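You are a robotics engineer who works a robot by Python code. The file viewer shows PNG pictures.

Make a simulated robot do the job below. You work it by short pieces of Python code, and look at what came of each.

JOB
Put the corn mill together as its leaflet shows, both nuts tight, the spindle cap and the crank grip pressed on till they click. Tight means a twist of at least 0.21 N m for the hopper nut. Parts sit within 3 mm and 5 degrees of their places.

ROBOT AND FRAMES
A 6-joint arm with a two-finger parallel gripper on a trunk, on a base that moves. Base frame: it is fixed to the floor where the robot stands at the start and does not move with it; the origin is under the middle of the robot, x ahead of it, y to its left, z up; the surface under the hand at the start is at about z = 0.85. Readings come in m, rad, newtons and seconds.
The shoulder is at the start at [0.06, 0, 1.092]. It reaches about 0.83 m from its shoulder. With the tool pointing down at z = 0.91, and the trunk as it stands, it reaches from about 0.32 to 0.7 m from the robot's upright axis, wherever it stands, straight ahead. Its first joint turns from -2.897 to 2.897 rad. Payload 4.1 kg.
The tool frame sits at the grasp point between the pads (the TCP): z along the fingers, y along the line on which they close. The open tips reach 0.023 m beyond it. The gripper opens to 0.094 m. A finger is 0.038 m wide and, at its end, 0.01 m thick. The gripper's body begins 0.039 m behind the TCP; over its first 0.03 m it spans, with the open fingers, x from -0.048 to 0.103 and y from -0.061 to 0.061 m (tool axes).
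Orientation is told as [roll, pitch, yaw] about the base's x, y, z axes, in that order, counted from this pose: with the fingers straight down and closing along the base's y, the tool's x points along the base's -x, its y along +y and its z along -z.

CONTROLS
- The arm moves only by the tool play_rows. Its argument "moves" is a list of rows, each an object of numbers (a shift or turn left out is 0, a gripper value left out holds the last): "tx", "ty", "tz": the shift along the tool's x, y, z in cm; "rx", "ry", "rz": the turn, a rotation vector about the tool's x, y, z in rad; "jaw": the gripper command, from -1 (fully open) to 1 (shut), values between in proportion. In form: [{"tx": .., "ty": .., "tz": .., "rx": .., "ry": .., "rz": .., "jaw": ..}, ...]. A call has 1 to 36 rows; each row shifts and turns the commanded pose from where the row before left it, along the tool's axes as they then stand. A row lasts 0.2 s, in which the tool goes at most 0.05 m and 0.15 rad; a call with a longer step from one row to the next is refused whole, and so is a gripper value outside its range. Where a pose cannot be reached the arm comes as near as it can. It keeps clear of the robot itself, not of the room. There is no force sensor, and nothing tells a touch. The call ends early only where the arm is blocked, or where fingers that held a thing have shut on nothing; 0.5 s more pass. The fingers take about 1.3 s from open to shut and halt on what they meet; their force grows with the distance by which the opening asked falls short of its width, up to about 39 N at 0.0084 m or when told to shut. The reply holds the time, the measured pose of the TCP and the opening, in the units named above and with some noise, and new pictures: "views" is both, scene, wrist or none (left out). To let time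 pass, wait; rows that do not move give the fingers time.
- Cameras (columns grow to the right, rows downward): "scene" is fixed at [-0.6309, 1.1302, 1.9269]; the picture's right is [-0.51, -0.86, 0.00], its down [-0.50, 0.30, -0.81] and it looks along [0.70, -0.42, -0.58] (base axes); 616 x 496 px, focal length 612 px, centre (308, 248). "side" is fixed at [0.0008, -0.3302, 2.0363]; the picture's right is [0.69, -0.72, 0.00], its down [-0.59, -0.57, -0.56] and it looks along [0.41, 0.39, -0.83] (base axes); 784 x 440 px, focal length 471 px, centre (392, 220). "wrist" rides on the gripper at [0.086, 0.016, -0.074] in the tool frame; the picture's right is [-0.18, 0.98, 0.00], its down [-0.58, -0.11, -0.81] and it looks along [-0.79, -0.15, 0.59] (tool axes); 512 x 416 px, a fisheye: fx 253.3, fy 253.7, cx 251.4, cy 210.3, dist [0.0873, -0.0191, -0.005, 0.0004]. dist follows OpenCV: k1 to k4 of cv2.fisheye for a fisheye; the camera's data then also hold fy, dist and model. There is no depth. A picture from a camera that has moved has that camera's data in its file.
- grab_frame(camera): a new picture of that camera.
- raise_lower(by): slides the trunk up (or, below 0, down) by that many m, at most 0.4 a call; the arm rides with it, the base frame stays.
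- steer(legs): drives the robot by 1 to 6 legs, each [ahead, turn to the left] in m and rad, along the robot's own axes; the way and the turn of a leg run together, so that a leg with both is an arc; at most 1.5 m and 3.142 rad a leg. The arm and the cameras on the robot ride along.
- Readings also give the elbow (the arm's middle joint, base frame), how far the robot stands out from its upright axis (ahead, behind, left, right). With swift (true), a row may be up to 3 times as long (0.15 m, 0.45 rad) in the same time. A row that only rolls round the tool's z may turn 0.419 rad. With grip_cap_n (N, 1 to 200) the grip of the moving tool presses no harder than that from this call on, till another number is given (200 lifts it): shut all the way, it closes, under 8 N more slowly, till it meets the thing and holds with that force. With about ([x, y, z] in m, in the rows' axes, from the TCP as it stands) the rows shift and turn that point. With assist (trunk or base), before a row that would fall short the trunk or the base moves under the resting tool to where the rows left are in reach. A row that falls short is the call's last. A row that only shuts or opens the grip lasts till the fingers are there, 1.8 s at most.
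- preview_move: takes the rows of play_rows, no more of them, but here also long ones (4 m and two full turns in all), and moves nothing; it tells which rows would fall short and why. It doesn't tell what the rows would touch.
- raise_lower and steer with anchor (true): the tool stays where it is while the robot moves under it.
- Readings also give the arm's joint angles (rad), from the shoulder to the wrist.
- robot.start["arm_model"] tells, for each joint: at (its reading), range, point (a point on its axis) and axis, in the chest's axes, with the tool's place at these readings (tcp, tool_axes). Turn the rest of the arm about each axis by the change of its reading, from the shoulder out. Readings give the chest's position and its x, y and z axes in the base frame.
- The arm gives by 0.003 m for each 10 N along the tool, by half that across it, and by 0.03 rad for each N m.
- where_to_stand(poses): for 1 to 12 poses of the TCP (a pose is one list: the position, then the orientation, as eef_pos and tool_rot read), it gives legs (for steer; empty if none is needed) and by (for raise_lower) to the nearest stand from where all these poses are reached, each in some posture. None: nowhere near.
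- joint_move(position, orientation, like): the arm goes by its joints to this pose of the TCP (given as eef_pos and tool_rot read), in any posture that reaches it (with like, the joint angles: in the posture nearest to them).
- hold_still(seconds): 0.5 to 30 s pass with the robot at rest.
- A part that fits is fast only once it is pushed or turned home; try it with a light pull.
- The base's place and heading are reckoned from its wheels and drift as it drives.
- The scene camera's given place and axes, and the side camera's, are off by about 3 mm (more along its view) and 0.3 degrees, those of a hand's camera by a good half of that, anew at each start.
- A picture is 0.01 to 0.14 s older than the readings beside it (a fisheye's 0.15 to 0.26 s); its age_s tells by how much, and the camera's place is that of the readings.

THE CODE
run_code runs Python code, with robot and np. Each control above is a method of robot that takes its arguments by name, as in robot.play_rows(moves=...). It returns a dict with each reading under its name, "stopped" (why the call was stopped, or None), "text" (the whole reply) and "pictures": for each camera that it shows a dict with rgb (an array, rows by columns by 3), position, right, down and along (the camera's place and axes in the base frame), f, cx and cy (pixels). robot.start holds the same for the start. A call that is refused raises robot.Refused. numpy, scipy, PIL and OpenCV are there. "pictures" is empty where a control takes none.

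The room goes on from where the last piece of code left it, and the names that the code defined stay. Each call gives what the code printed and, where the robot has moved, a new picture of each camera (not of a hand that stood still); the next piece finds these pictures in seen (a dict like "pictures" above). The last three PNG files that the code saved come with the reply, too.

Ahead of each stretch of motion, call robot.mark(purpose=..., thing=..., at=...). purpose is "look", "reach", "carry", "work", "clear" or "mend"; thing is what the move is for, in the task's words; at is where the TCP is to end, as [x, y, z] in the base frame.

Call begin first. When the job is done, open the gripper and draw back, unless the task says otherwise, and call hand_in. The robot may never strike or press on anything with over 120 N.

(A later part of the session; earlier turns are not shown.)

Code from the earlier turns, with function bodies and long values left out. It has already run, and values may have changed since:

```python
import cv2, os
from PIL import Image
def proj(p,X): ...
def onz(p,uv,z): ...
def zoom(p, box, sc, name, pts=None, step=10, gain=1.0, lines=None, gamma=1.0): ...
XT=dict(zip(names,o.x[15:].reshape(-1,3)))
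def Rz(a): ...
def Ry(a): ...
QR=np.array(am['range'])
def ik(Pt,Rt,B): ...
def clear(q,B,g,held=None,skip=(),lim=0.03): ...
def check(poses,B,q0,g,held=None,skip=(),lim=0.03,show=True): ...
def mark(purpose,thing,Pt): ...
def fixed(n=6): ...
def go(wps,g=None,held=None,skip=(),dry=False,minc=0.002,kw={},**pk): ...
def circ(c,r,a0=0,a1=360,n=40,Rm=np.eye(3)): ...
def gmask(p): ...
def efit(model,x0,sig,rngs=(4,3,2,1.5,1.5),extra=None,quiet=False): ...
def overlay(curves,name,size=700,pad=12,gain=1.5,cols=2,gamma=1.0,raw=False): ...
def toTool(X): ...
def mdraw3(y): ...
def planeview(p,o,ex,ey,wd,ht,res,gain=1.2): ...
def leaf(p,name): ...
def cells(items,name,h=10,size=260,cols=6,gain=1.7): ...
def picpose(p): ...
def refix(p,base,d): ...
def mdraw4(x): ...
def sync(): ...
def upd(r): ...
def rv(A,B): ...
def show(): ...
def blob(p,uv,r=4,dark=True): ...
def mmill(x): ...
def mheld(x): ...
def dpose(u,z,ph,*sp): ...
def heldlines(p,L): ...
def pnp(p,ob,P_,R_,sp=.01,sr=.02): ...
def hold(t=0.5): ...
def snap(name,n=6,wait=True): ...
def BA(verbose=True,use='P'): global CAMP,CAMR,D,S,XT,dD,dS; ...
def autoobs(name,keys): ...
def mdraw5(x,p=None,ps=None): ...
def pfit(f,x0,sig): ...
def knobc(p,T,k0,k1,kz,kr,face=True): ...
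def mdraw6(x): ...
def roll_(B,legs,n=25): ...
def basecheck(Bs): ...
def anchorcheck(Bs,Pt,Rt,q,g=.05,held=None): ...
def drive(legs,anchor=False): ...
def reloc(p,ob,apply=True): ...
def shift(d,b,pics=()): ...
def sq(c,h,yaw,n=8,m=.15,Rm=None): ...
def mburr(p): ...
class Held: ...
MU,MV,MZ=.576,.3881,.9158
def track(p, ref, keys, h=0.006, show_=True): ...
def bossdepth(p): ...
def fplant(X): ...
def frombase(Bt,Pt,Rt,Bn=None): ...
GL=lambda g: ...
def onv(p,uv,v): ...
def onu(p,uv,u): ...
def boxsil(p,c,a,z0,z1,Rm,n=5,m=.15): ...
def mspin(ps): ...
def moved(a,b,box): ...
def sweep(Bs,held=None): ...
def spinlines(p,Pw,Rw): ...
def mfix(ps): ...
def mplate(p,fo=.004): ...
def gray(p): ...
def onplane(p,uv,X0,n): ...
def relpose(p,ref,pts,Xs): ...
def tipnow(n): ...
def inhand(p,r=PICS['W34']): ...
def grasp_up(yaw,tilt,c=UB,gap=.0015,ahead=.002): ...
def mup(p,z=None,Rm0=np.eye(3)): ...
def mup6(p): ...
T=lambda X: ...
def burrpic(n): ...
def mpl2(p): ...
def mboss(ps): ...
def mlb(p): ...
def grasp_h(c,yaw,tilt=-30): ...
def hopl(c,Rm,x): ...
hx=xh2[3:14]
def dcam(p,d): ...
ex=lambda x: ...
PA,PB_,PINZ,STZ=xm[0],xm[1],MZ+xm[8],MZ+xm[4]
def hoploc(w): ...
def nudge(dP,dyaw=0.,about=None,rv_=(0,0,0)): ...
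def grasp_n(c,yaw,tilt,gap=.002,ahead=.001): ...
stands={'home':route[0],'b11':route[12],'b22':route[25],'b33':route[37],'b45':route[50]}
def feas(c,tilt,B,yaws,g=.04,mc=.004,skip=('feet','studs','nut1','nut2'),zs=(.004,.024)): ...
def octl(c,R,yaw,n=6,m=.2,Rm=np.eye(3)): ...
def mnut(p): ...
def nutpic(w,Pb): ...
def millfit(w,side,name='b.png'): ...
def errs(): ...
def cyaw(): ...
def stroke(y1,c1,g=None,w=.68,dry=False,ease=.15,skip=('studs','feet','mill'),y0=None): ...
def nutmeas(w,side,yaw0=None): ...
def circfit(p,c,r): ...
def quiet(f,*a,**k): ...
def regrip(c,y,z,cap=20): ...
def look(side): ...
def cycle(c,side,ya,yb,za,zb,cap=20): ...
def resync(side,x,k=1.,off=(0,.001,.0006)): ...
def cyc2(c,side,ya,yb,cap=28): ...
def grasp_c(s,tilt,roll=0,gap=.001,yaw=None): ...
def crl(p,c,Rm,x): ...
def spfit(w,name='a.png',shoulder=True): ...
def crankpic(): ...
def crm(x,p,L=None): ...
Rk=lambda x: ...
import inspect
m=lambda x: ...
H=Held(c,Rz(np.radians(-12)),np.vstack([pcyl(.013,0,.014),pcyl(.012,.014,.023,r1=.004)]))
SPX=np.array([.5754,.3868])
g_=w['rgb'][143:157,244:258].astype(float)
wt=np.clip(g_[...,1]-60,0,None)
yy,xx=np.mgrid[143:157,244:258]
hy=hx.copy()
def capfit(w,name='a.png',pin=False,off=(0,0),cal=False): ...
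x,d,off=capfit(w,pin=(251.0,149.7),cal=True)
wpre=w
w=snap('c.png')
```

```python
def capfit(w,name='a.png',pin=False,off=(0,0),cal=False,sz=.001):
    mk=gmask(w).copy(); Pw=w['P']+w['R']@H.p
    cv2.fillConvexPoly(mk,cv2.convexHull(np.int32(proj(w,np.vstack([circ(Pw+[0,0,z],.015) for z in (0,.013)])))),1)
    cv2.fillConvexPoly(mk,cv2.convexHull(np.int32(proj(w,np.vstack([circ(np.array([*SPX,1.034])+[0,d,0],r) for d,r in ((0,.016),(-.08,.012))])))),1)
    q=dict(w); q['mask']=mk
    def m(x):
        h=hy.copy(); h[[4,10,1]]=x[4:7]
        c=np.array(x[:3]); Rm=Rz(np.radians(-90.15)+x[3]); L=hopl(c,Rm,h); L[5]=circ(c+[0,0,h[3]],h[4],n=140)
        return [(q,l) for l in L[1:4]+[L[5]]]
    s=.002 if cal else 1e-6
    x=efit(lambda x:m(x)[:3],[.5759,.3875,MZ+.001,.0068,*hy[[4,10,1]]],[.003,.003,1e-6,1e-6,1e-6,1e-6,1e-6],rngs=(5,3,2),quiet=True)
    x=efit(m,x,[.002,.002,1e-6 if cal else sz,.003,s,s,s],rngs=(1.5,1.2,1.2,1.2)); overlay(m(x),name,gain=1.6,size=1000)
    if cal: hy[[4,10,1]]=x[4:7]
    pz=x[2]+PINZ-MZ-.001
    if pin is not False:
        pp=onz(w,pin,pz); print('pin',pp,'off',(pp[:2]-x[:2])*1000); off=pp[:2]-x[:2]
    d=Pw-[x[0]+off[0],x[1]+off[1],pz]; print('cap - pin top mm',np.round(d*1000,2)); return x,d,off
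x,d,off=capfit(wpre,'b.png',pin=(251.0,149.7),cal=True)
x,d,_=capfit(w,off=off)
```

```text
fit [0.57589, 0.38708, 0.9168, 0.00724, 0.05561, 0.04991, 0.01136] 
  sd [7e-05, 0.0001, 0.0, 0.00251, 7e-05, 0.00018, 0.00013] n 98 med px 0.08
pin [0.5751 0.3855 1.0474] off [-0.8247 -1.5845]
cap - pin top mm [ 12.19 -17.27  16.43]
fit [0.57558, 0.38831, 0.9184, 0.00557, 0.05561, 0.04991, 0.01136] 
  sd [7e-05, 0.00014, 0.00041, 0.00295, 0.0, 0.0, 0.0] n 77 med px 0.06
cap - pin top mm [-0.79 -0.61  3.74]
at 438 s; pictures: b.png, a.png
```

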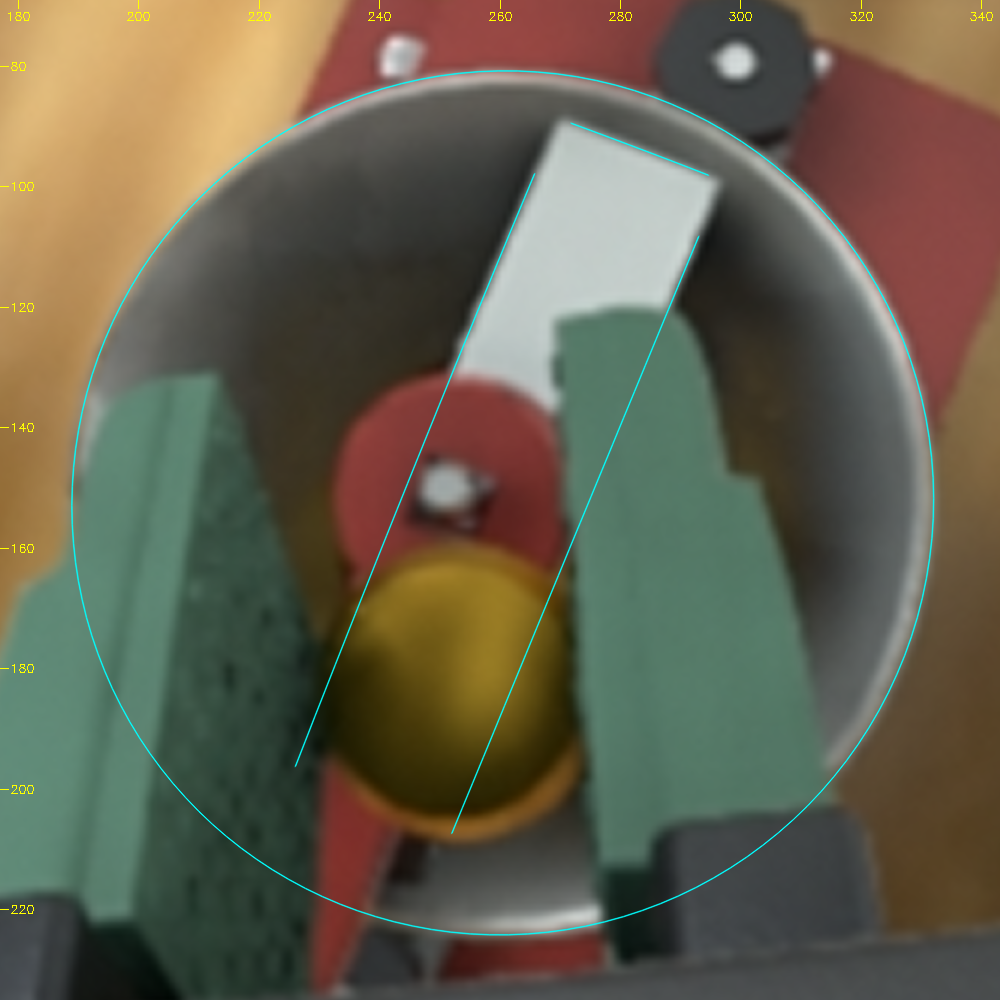

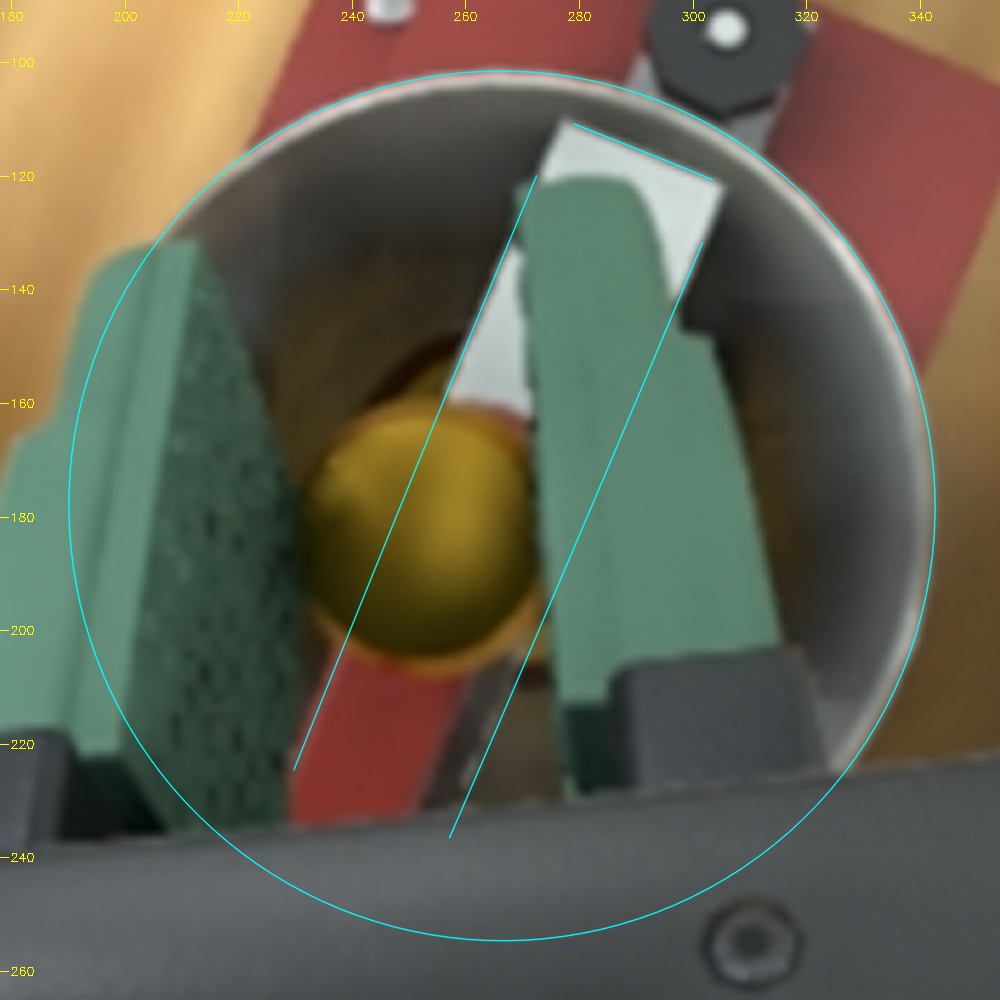

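```python
r=go([nudge([.0005,.0004,-.003])+(.015,),nudge([.0005,.0004,-.0085])+(.012,)],skip=('spindle','crank','hopper'),blend=.001)
w=snap('c.png'); H.now(); print(errs()); x,d,_=capfit(w,off=off)
```

```text
n 5 qend [1.78 0.8  0.   1.34 0.38 1.72 0.45] max dq 0.01 min|q6| 1.72 min q4 1.34
[]
t 439.3 stopped None P [0.5766 0.3841 1.0754] ytr [-60.21 -46.16  -0.2 ] g 0.0247 q [1.775 0.798 0.    1.332 0.382 1.73  0.457] B [0.1402 0.4861 1.2695 1.156 ]
  pic-cmd mm [1.  0.2 0.5] mrad [-2.3  2.7 -0.9]  pic-read mm [-0.6 -1.  -0.6] [ 0.   1.2 -0.3]
part at [0.5749 0.3862 1.0431] rot xyz deg [ -0.2   -0.04 -60.05] lean mrad [2.6 2.3]
  err pic/read/fk [[0.9, 0.1, 0.6, -2.3, 2.6, -0.8], [1.5, 1.1, 1.1, -2.3, 1.5, -0.6], [2.1, 1.4, 2.4, -2.2, 2.9, 4.0]]
[ 1.4978  0.8725  1.3849 -2.2667  2.3333  0.8667]
fit [0.57523, 0.38772, 0.91691, 0.00615, 0.05561, 0.04991, 0.01136] 
  sd [7e-05, 0.00013, 0.00039, 0.00272, 0.0, 0.0, 0.0] n 75 med px 0.07
cap - pin top mm [ 0.48  0.06 -4.45]
at 440 s; pictures: scene, wrist, side, a.png
```

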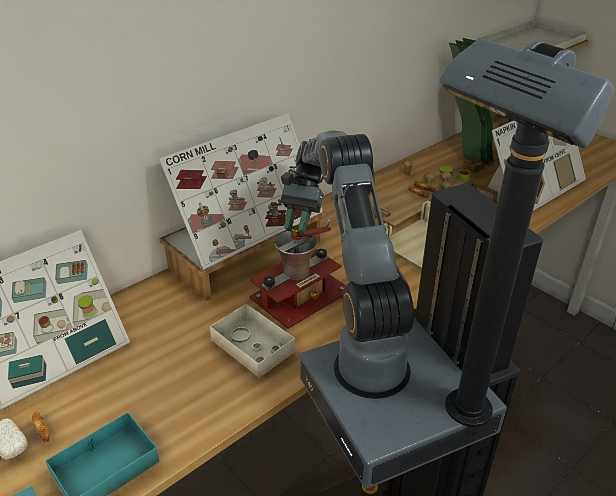

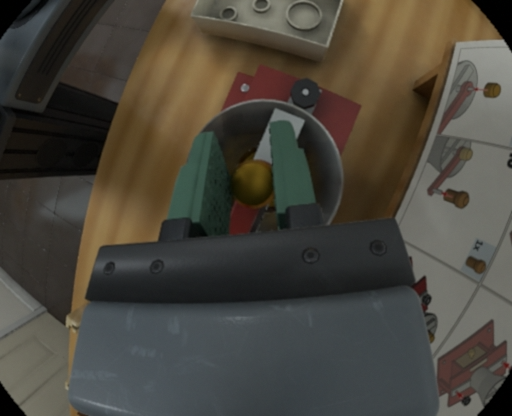

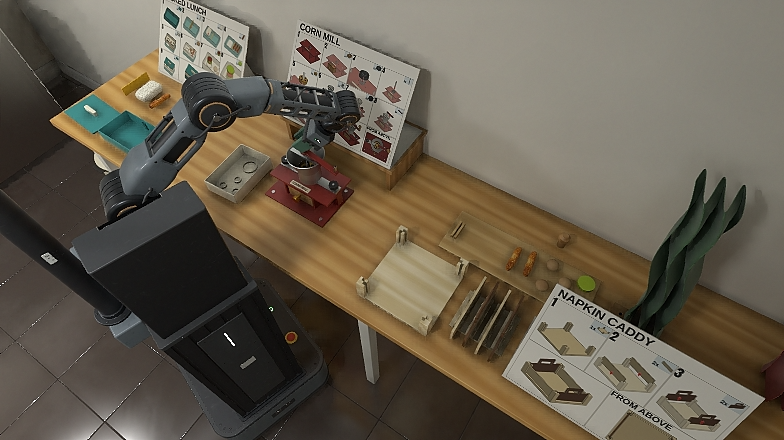

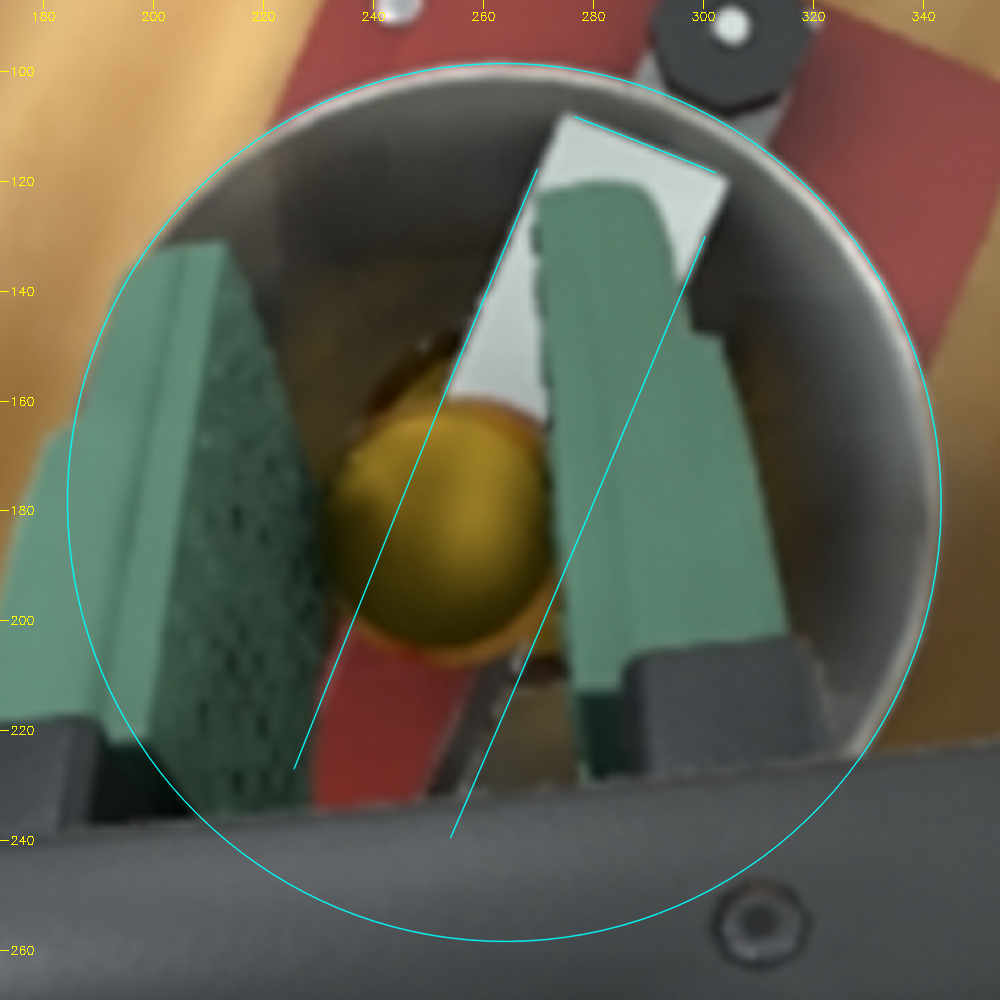

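```python
a=nudge([0,.0003,-.0135]); mark('work','spindle cap',a[0])
r=go([a+(.012,)],skip=('spindle','crank','hopper'))
w=snap('c.png'); H.now(); print(errs()); x,d,_=capfit(w,off=off)
S,D=fixed(6)
def crankview(S,D,name='b.png',pitches=(0,),yawc=-1.5787,hub=(.5756,.3865,1.027)):
    ims=[]
    for p in (S,D):
        a=proj(p,np.array([[.575,.335,1.03]]))[0]; x0,y0=int(a[0]-32),int(a[1]-32); L=[]
        for pt in pitches:
            Rm=Rz(yawc)@Ry(pt); A=lambda *X:np.array(hub)+Rm@np.array(X,float)
            L+=[proj(p,np.array([A(0,.0075,.0087),A(.115,.0075,.0087),A(.115,-.0075,.0087),A(0,-.0075,.0087)])),proj(p,np.array([A(.11,0,.0087),A(.11,0,.036)]))]
        ims+=[np.vstack([zoom(p,(x0,y0,x0+64,y0+64),9,None,gain=1.5,lines=l) for l in (None,L)])]
    Image.fromarray(np.hstack(ims)).save(name)
crankview(S,D)
```

```text
n 7 qend [1.78 0.82 0.   1.35 0.38 1.7  0.44] max dq 0.01 min|q6| 1.7 min q4 1.34
[]
t 441.2 stopped None P [0.5763 0.3831 1.0684] ytr [-59.8  -46.21   0.24] g 0.0247 q [1.777 0.815 0.    1.326 0.386 1.721 0.449] B [0.1383 0.4872 1.2695 1.1551]
  pic-cmd mm [ 0.8 -1.2  7. ] mrad [ 1.2 -1.4  0.8]  pic-read mm [-1.8 -1.6 -2.1] [-0.7  0.3 -2.5]
part at [0.5749 0.3853 1.036 ] rot xyz deg [  0.08  -0.01 -59.96] lean mrad [-1.2 -0.6]
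  err pic/read/fk [[0.9, -1.1, 7.0, 0.6, -1.2, 0.8], [2.8, 0.6, 9.0, 1.6, -1.1, 0.0], [2.1, 1.3, 8.5, 2.1, -1.7, 1.9]]
[ 1.9147  0.2522  8.1552  1.4333 -1.3333  0.9   ]
fit [0.57495, 0.38674, 0.91604, 0.00491, 0.05561, 0.04991, 0.01136] 
  sd [7e-05, 0.00013, 0.00039, 0.00304, 0.0, 0.0, 0.0] n 76 med px 0.08
cap - pin top mm [  0.77   0.13 -10.67]
at 442 s; pictures: scene, wrist, side, a.png, b.png
```

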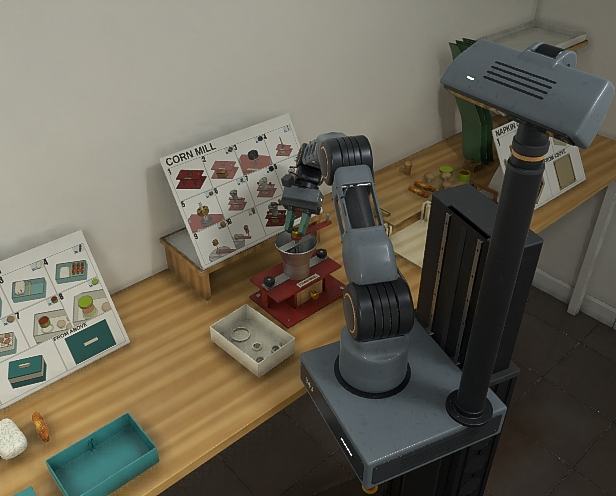

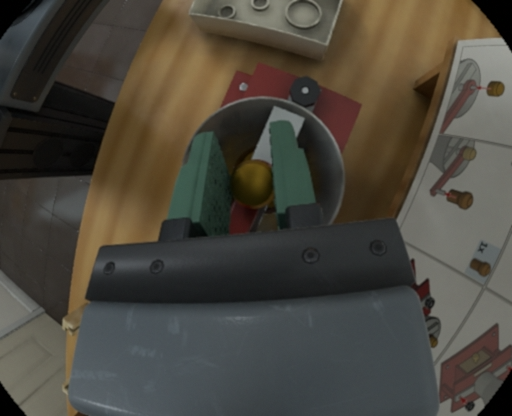

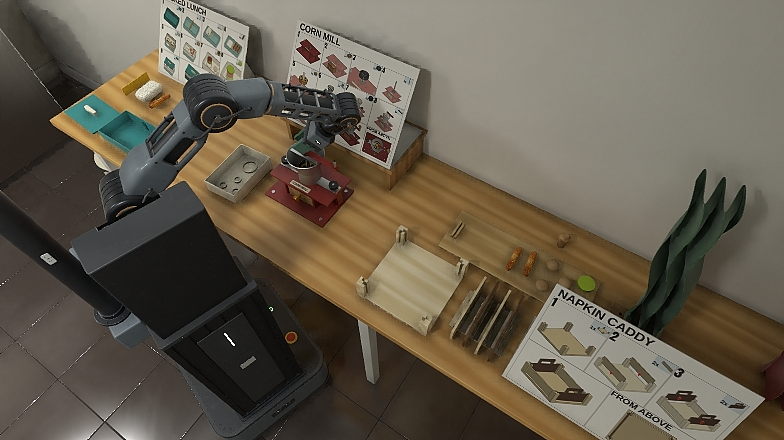

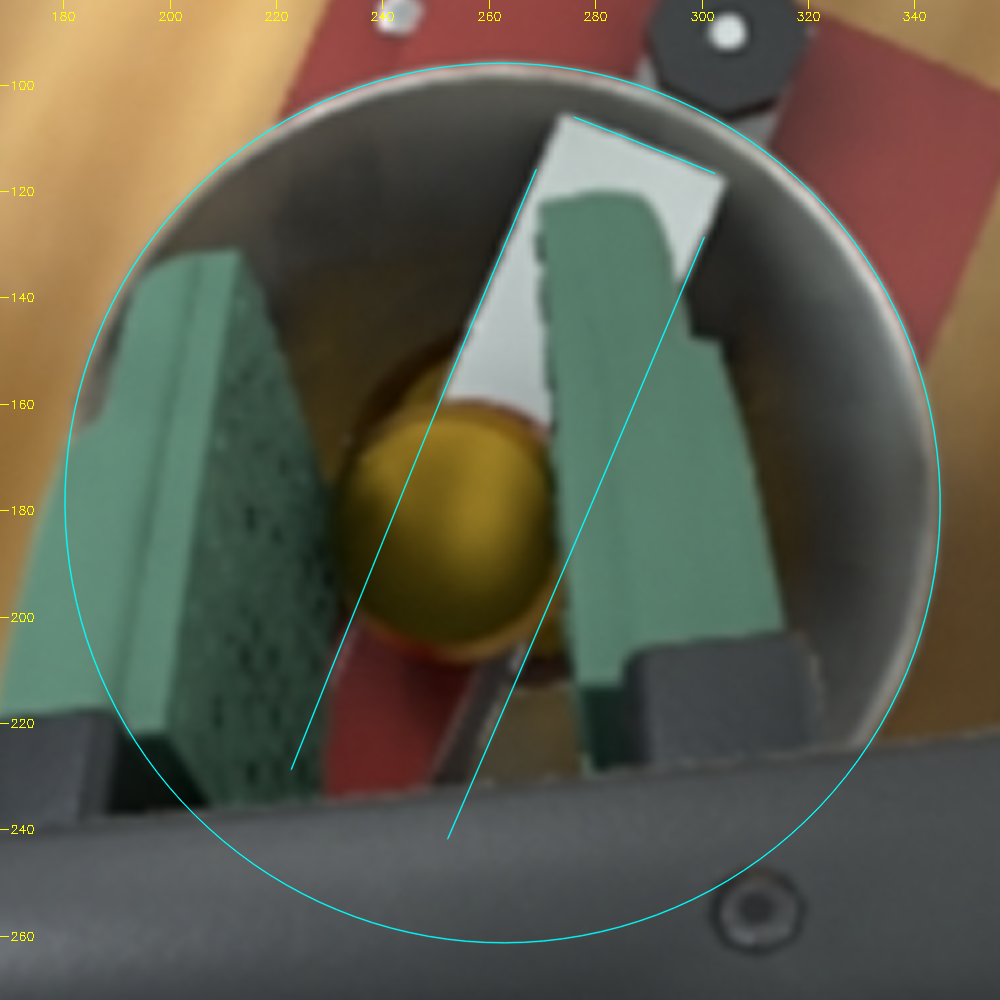

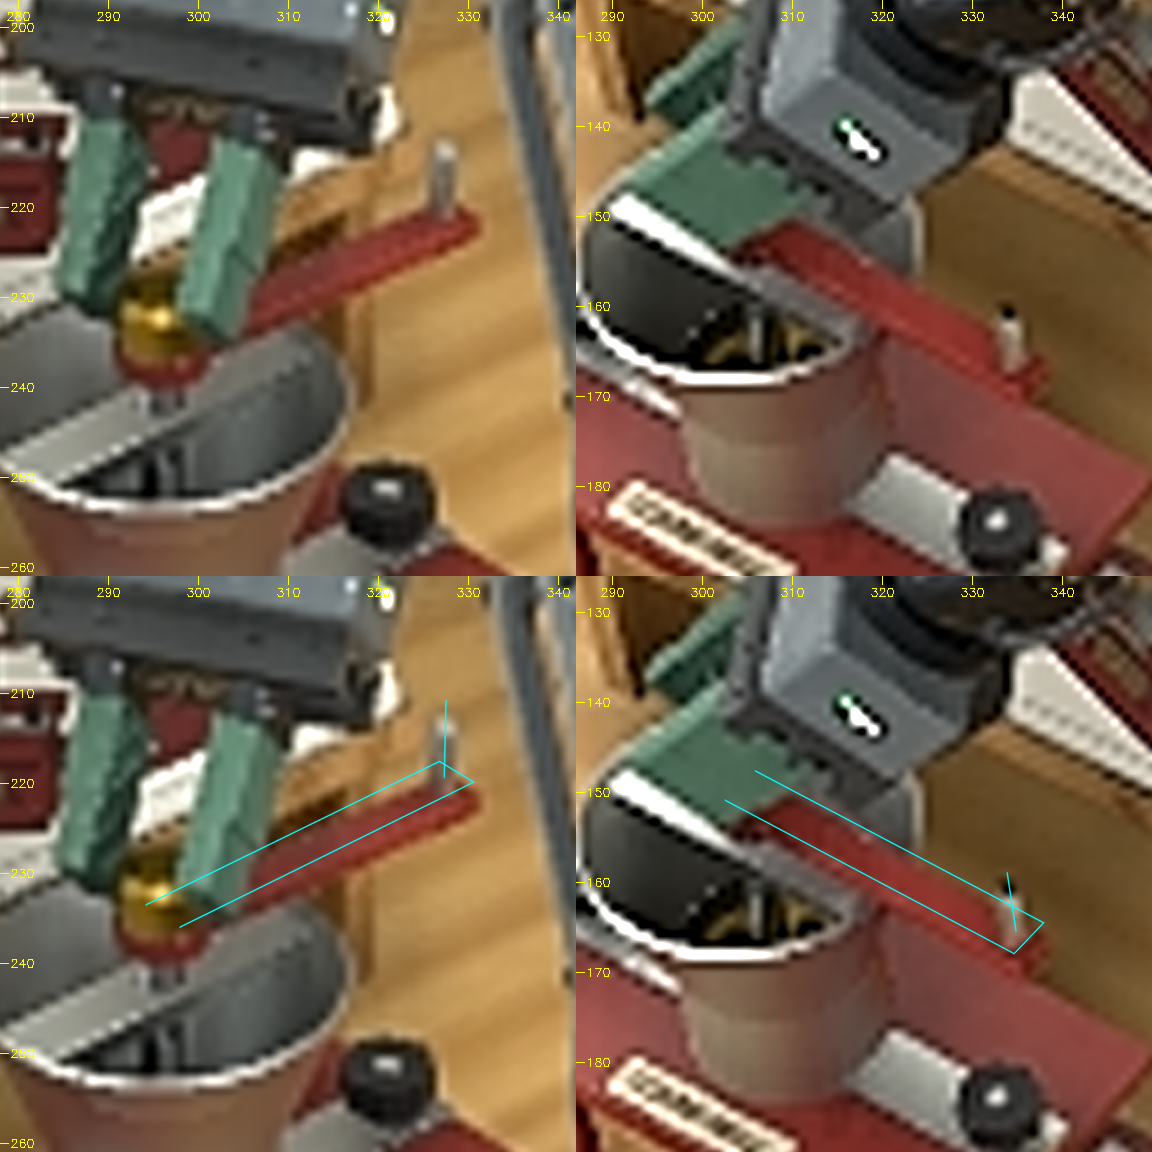

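```python
S0,D0,w0=S,D,w
a=nudge([0,0,-.004])
r=go([a+(.01,)],skip=('spindle','crank','hopper'))
w=snap('c.png'); H.now(); print(errs()); x,d,_=capfit(w,off=off)
S,D=fixed(6); crankview(S,D)
```

```text
n 4 qend [1.78 0.83 0.   1.34 0.38 1.7  0.44] max dq 0.02 min|q6| 1.7 min q4 1.34
[]
t 442.5 stopped None P [0.5762 0.3842 1.0672] ytr [-59.63 -46.11   0.56] g 0.0247 q [1.775 0.815 0.    1.33  0.386 1.714 0.447] B [0.1384 0.487  1.2695 1.155 ]
  pic-cmd mm [ 0.6 -0.   9.7] mrad [ 1.6 -5.7 -0.3]  pic-read mm [-1.1 -0.7 -0.6] [ 2.8 -1.3 -0.9]
part at [0.5749 0.3865 1.0346] rot xyz deg [  0.36  -0.07 -60.02] lean mrad [-6.1 -2.1]
  err pic/read/fk [[0.9, 0.1, 9.6, 2.1, -6.1, -0.4], [1.9, 0.6, 10.2, 0.4, -5.0, 3.2], [1.7, 1.5, 9.2, 2.6, -1.5, 1.7]]
[ 1.4648  0.7154  9.6758  1.7    -4.2     1.5   ]
fit [0.57503, 0.38823, 0.91651, 0.00772, 0.05561, 0.04991, 0.01136] 
  sd [6e-05, 0.00011, 0.0003, 0.00257, 0.0, 0.0, 0.0] n 83 med px 0.08
cap - pin top mm [  0.66  -0.17 -12.5 ]
at 443 s; pictures: scene, wrist, side, a.png, b.png
```

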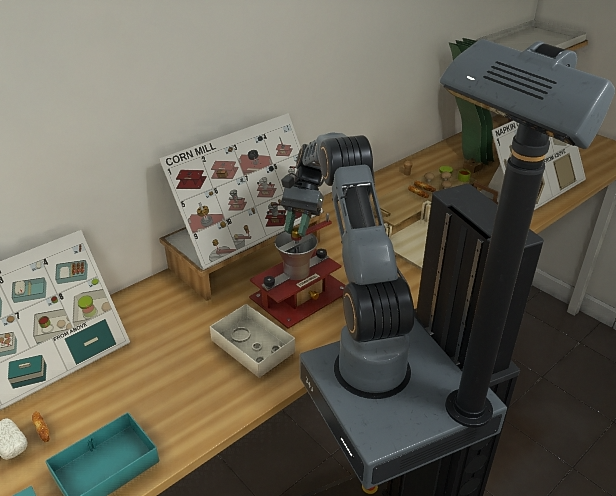

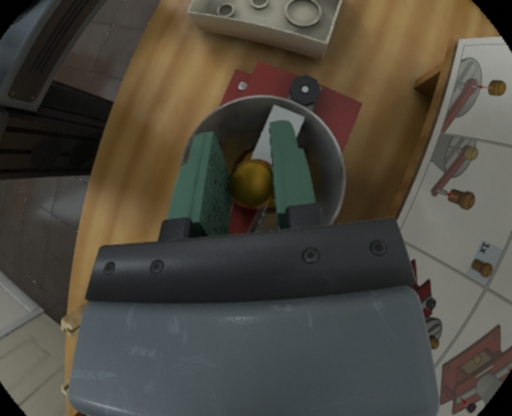

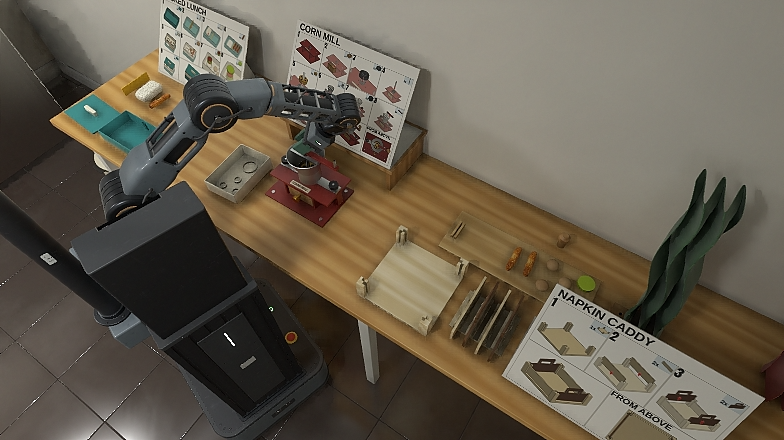

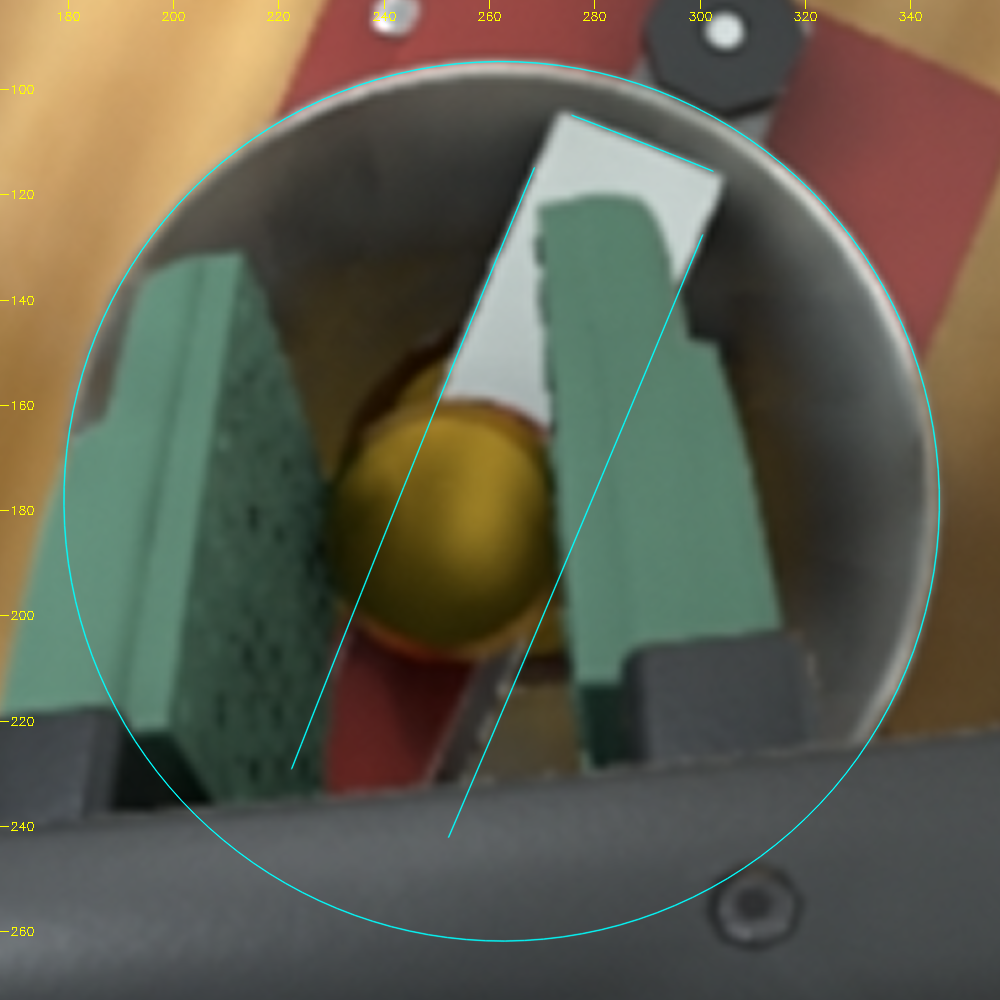

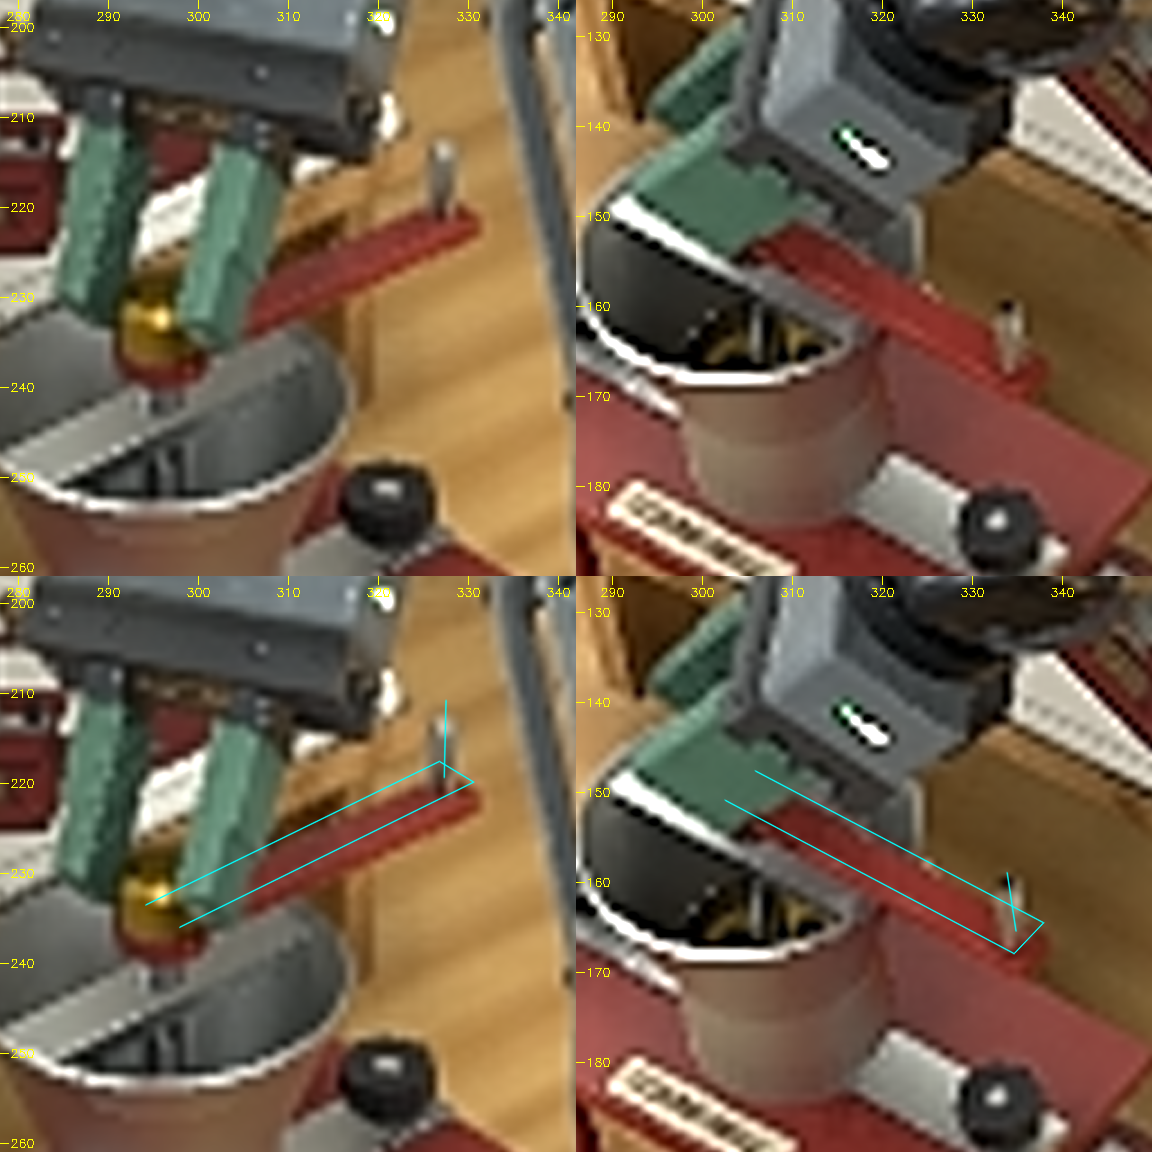

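```python
S1,D1,w1=S,D,w
a=nudge([0,0,.0125]); mark('work','spindle cap',a[0])
r=go([a+(.015,)],skip=('spindle','crank','hopper'))
w=snap('c.png'); H.now(); print(errs()); x,d,_=capfit(w,off=off)
S,D=fixed(6); crankview(S,D)
```

```text
n 6 qend [1.78 0.81 0.   1.33 0.38 1.72 0.45] max dq 0.02 min|q6| 1.7 min q4 1.33
[]
t 444.3 stopped None P [0.5749 0.3845 1.0722] ytr [-59.62 -45.98   0.61] g 0.0247 q [1.777 0.799 0.    1.344 0.386 1.71  0.445] B [0.1389 0.4858 1.2695 1.1551]
  pic-cmd mm [-0.6  0.2  2.2] mrad [-0.  -7.4 -0.9]  pic-read mm [-1.7  0.1  0.5] [-0.2 -0.7  0.4]
part at [0.5737 0.3865 1.0398] rot xyz deg [  0.37  -0.19 -60.04] lean mrad [-7.2 -0.3]
  err pic/read/fk [[-0.3, 0.1, 2.3, 0.3, -7.2, -0.6], [1.3, 0.1, 1.7, 0.2, -6.7, -1.3], [0.3, 1.3, 1.1, 1.1, -5.9, 2.5]]
[ 0.4391  0.5023  1.731   0.5333 -6.6     0.2   ]
fit [0.57434, 0.38805, 0.91888, 0.00606, 0.05561, 0.04991, 0.01136] 
  sd [7e-05, 0.00013, 0.00038, 0.00259, 0.0, 0.0, 0.0] n 78 med px 0.08
cap - pin top mm [ 0.14  0.04 -9.67]
at 445 s; pictures: scene, wrist, side, a.png, b.png
```

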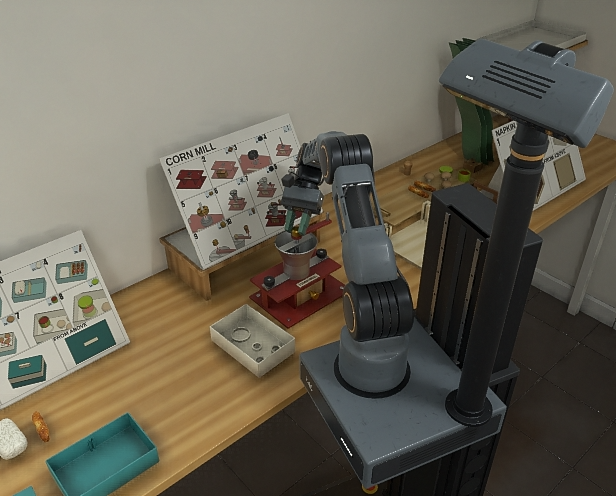

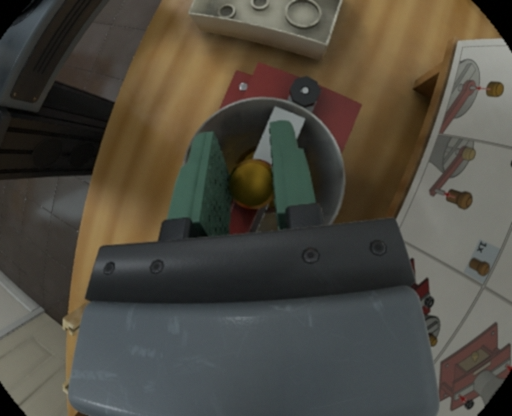

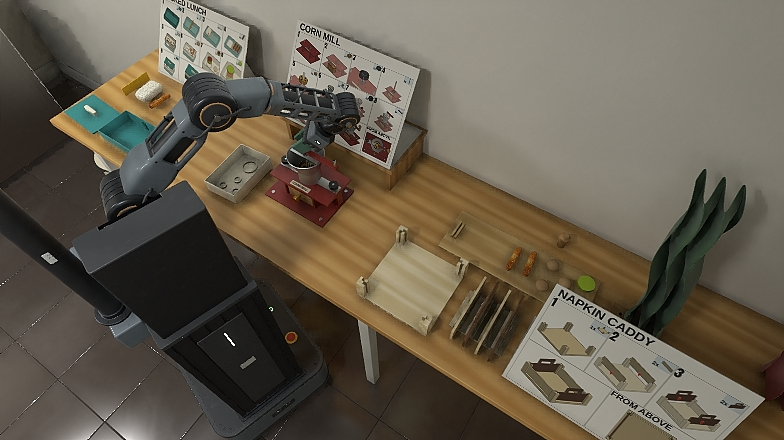

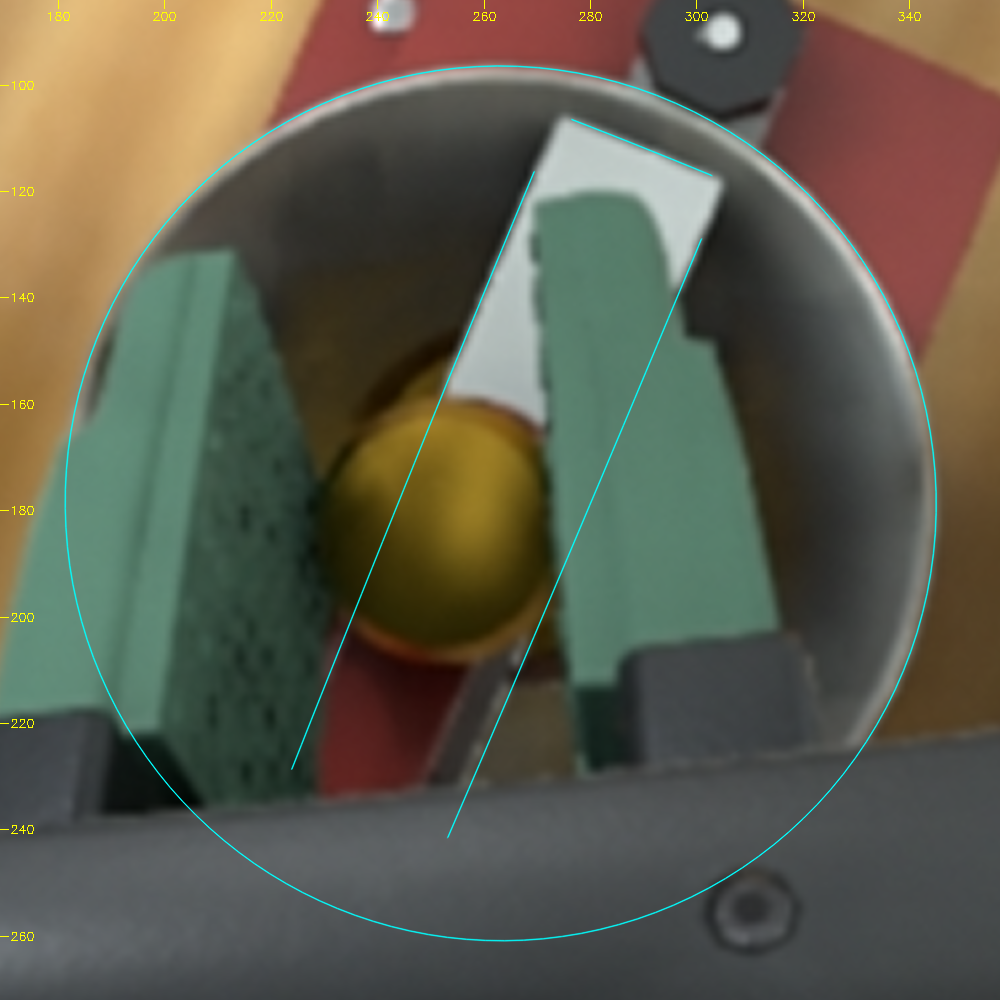

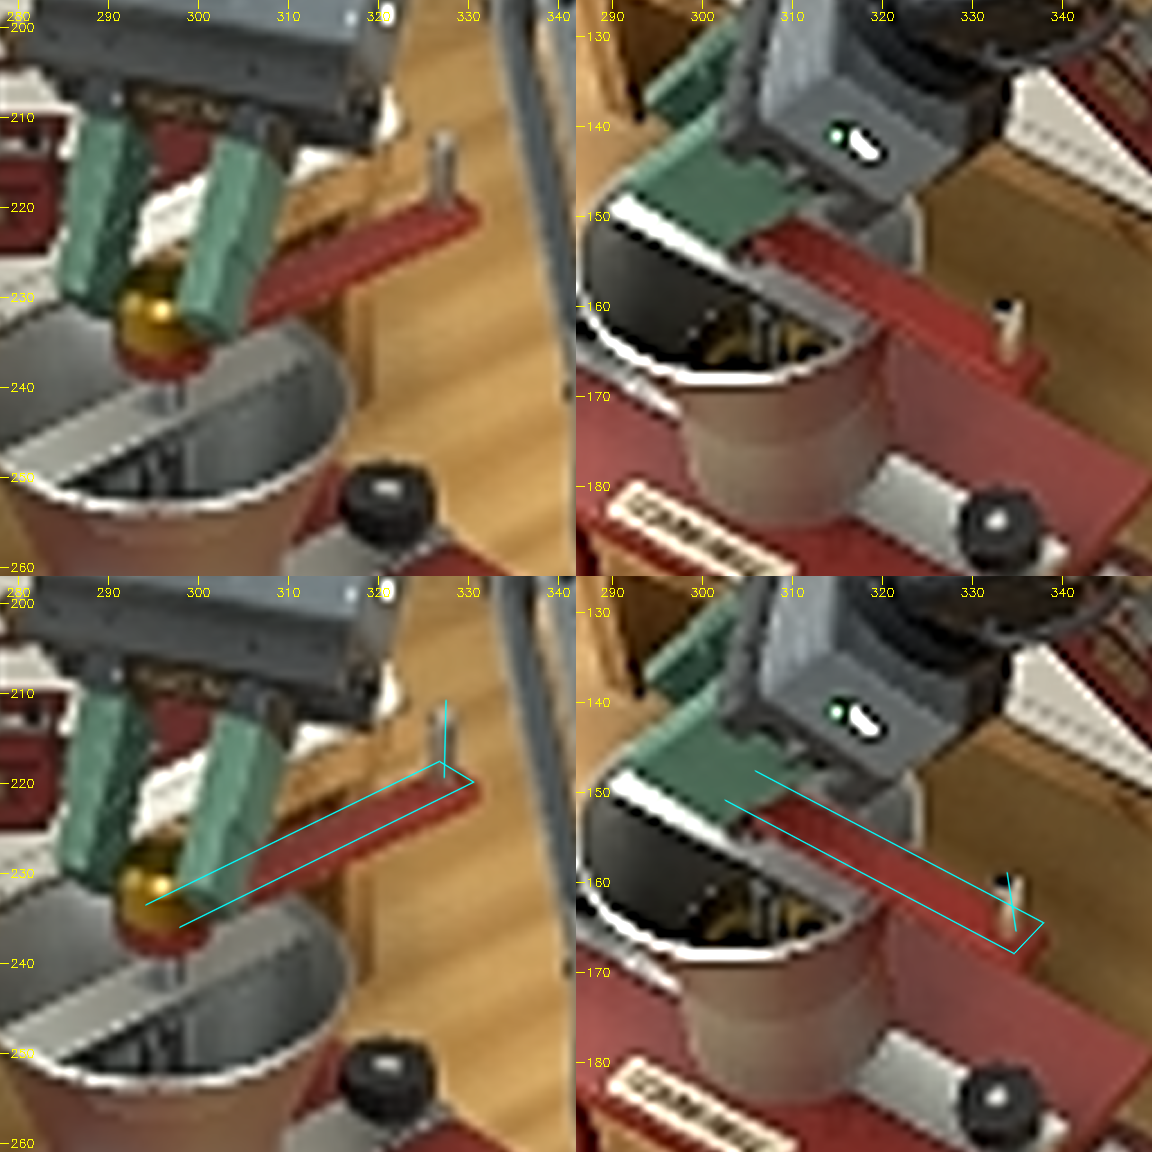

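```python
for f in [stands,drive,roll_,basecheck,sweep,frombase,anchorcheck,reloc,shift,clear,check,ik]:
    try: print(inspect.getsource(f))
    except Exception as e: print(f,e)
print(QR); print({k:np.round(v,3).tolist() for k,v in XT.items()})
zoom(D,(430,190,640,330),6,'a.png',gain=1.5,step=20)
```

```text
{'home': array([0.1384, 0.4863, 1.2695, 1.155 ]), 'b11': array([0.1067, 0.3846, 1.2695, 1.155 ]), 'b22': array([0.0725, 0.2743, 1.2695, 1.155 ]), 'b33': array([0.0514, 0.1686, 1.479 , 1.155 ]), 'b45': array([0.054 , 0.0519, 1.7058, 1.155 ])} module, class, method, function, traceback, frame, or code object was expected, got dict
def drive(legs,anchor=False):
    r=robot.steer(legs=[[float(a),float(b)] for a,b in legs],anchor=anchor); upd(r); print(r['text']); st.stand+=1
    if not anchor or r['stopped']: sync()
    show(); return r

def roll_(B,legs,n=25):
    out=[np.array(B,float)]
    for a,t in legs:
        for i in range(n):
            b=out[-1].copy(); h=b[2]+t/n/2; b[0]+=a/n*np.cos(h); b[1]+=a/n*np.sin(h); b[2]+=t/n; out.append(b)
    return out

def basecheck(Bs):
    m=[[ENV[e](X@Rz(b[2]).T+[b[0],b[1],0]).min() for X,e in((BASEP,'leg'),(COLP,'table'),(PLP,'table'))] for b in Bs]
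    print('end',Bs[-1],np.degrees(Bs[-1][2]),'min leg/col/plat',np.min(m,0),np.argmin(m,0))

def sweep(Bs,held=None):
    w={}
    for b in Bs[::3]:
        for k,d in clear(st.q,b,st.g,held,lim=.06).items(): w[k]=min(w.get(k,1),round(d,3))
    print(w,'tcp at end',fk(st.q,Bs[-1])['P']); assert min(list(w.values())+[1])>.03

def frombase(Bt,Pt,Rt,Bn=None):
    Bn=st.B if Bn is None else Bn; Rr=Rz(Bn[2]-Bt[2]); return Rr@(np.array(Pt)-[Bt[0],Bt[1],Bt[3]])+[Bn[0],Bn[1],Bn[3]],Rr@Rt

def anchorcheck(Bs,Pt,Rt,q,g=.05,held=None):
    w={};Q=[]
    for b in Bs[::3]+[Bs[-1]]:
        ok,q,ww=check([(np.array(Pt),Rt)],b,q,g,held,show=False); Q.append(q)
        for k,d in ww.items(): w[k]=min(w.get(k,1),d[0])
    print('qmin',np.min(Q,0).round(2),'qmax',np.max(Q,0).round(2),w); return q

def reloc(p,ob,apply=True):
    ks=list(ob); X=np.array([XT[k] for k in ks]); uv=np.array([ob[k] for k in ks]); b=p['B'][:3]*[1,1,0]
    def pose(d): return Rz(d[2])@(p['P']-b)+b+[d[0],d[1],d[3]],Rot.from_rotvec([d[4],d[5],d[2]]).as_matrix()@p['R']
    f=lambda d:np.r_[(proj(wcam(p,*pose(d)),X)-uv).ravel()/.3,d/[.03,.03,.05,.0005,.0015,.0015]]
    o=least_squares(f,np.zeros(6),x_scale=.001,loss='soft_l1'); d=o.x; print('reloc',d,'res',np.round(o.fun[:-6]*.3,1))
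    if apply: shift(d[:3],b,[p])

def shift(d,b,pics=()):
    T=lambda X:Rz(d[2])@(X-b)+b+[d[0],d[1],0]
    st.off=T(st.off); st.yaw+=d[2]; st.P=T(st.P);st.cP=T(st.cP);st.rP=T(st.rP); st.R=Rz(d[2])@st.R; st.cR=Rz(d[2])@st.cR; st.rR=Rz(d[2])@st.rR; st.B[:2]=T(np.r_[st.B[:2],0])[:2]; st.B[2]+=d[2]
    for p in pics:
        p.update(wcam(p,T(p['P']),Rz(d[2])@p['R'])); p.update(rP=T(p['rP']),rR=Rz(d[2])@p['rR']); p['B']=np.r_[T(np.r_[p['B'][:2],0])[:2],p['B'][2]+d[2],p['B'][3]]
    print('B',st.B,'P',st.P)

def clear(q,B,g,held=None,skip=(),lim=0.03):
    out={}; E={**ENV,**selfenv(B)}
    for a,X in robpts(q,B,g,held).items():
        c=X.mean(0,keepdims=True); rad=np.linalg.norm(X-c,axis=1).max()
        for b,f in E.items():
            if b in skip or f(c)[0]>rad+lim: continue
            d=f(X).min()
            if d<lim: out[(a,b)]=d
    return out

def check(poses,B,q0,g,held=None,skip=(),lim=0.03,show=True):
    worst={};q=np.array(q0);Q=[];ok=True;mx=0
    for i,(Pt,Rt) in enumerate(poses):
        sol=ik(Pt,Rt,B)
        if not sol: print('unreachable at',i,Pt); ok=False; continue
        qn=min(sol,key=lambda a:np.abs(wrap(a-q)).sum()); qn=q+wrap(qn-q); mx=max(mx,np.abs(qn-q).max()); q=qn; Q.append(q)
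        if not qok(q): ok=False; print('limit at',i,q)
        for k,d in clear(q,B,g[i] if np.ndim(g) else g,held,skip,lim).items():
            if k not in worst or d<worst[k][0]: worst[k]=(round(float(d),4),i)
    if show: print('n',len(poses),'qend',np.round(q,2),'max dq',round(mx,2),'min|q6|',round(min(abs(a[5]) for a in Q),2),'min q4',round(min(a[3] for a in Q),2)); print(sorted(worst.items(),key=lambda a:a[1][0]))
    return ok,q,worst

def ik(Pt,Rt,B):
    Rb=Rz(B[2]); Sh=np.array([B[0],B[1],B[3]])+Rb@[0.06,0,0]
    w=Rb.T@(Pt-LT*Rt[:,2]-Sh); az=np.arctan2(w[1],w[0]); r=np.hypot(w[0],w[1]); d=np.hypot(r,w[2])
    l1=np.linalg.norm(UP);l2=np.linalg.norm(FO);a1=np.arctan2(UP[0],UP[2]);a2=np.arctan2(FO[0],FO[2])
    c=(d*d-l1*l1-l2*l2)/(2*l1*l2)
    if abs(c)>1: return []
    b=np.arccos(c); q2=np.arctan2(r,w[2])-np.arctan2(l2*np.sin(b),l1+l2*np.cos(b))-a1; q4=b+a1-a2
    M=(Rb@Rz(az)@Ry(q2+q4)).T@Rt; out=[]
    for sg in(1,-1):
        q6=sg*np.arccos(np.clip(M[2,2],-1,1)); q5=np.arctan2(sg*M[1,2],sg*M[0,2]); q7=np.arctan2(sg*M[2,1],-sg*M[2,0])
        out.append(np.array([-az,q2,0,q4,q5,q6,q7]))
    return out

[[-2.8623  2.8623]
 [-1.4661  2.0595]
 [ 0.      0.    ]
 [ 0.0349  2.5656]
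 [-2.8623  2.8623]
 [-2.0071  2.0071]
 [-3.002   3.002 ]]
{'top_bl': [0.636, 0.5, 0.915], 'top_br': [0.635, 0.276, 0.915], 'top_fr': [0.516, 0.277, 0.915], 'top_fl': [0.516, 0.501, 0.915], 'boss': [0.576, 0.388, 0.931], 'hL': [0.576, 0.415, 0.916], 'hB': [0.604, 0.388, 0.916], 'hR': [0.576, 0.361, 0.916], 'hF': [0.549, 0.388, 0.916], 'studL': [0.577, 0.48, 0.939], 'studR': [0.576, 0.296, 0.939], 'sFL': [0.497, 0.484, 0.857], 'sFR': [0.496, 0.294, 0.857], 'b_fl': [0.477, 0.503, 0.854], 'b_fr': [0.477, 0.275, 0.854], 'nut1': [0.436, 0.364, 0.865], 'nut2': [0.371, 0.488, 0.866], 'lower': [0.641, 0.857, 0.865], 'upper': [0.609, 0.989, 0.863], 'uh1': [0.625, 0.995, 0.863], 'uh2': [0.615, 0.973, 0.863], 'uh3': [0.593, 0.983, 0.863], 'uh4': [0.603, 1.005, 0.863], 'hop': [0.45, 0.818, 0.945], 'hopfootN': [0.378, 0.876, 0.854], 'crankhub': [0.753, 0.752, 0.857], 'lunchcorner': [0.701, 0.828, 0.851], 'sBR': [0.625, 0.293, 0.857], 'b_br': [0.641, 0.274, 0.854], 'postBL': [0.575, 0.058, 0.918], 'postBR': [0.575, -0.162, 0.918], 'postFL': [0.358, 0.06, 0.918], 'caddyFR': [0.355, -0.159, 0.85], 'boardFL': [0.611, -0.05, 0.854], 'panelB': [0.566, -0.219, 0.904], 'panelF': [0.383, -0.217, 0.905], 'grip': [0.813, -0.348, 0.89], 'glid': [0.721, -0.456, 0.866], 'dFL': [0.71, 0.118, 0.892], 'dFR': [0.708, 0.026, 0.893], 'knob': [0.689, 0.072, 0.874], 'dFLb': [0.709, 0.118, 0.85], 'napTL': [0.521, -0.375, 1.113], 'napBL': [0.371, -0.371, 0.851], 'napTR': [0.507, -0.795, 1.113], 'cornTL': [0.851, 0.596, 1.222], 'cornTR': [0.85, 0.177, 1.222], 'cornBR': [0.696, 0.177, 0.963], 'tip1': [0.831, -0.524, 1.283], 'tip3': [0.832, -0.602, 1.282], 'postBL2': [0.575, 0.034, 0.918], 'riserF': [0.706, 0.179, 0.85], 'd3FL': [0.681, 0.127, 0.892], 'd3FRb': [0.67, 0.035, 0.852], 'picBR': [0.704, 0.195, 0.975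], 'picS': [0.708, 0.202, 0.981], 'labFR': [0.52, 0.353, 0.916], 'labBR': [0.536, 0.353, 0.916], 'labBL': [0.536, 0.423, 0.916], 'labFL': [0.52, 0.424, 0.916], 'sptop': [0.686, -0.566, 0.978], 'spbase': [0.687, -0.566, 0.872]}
at 445 s; pictures: a.png
```

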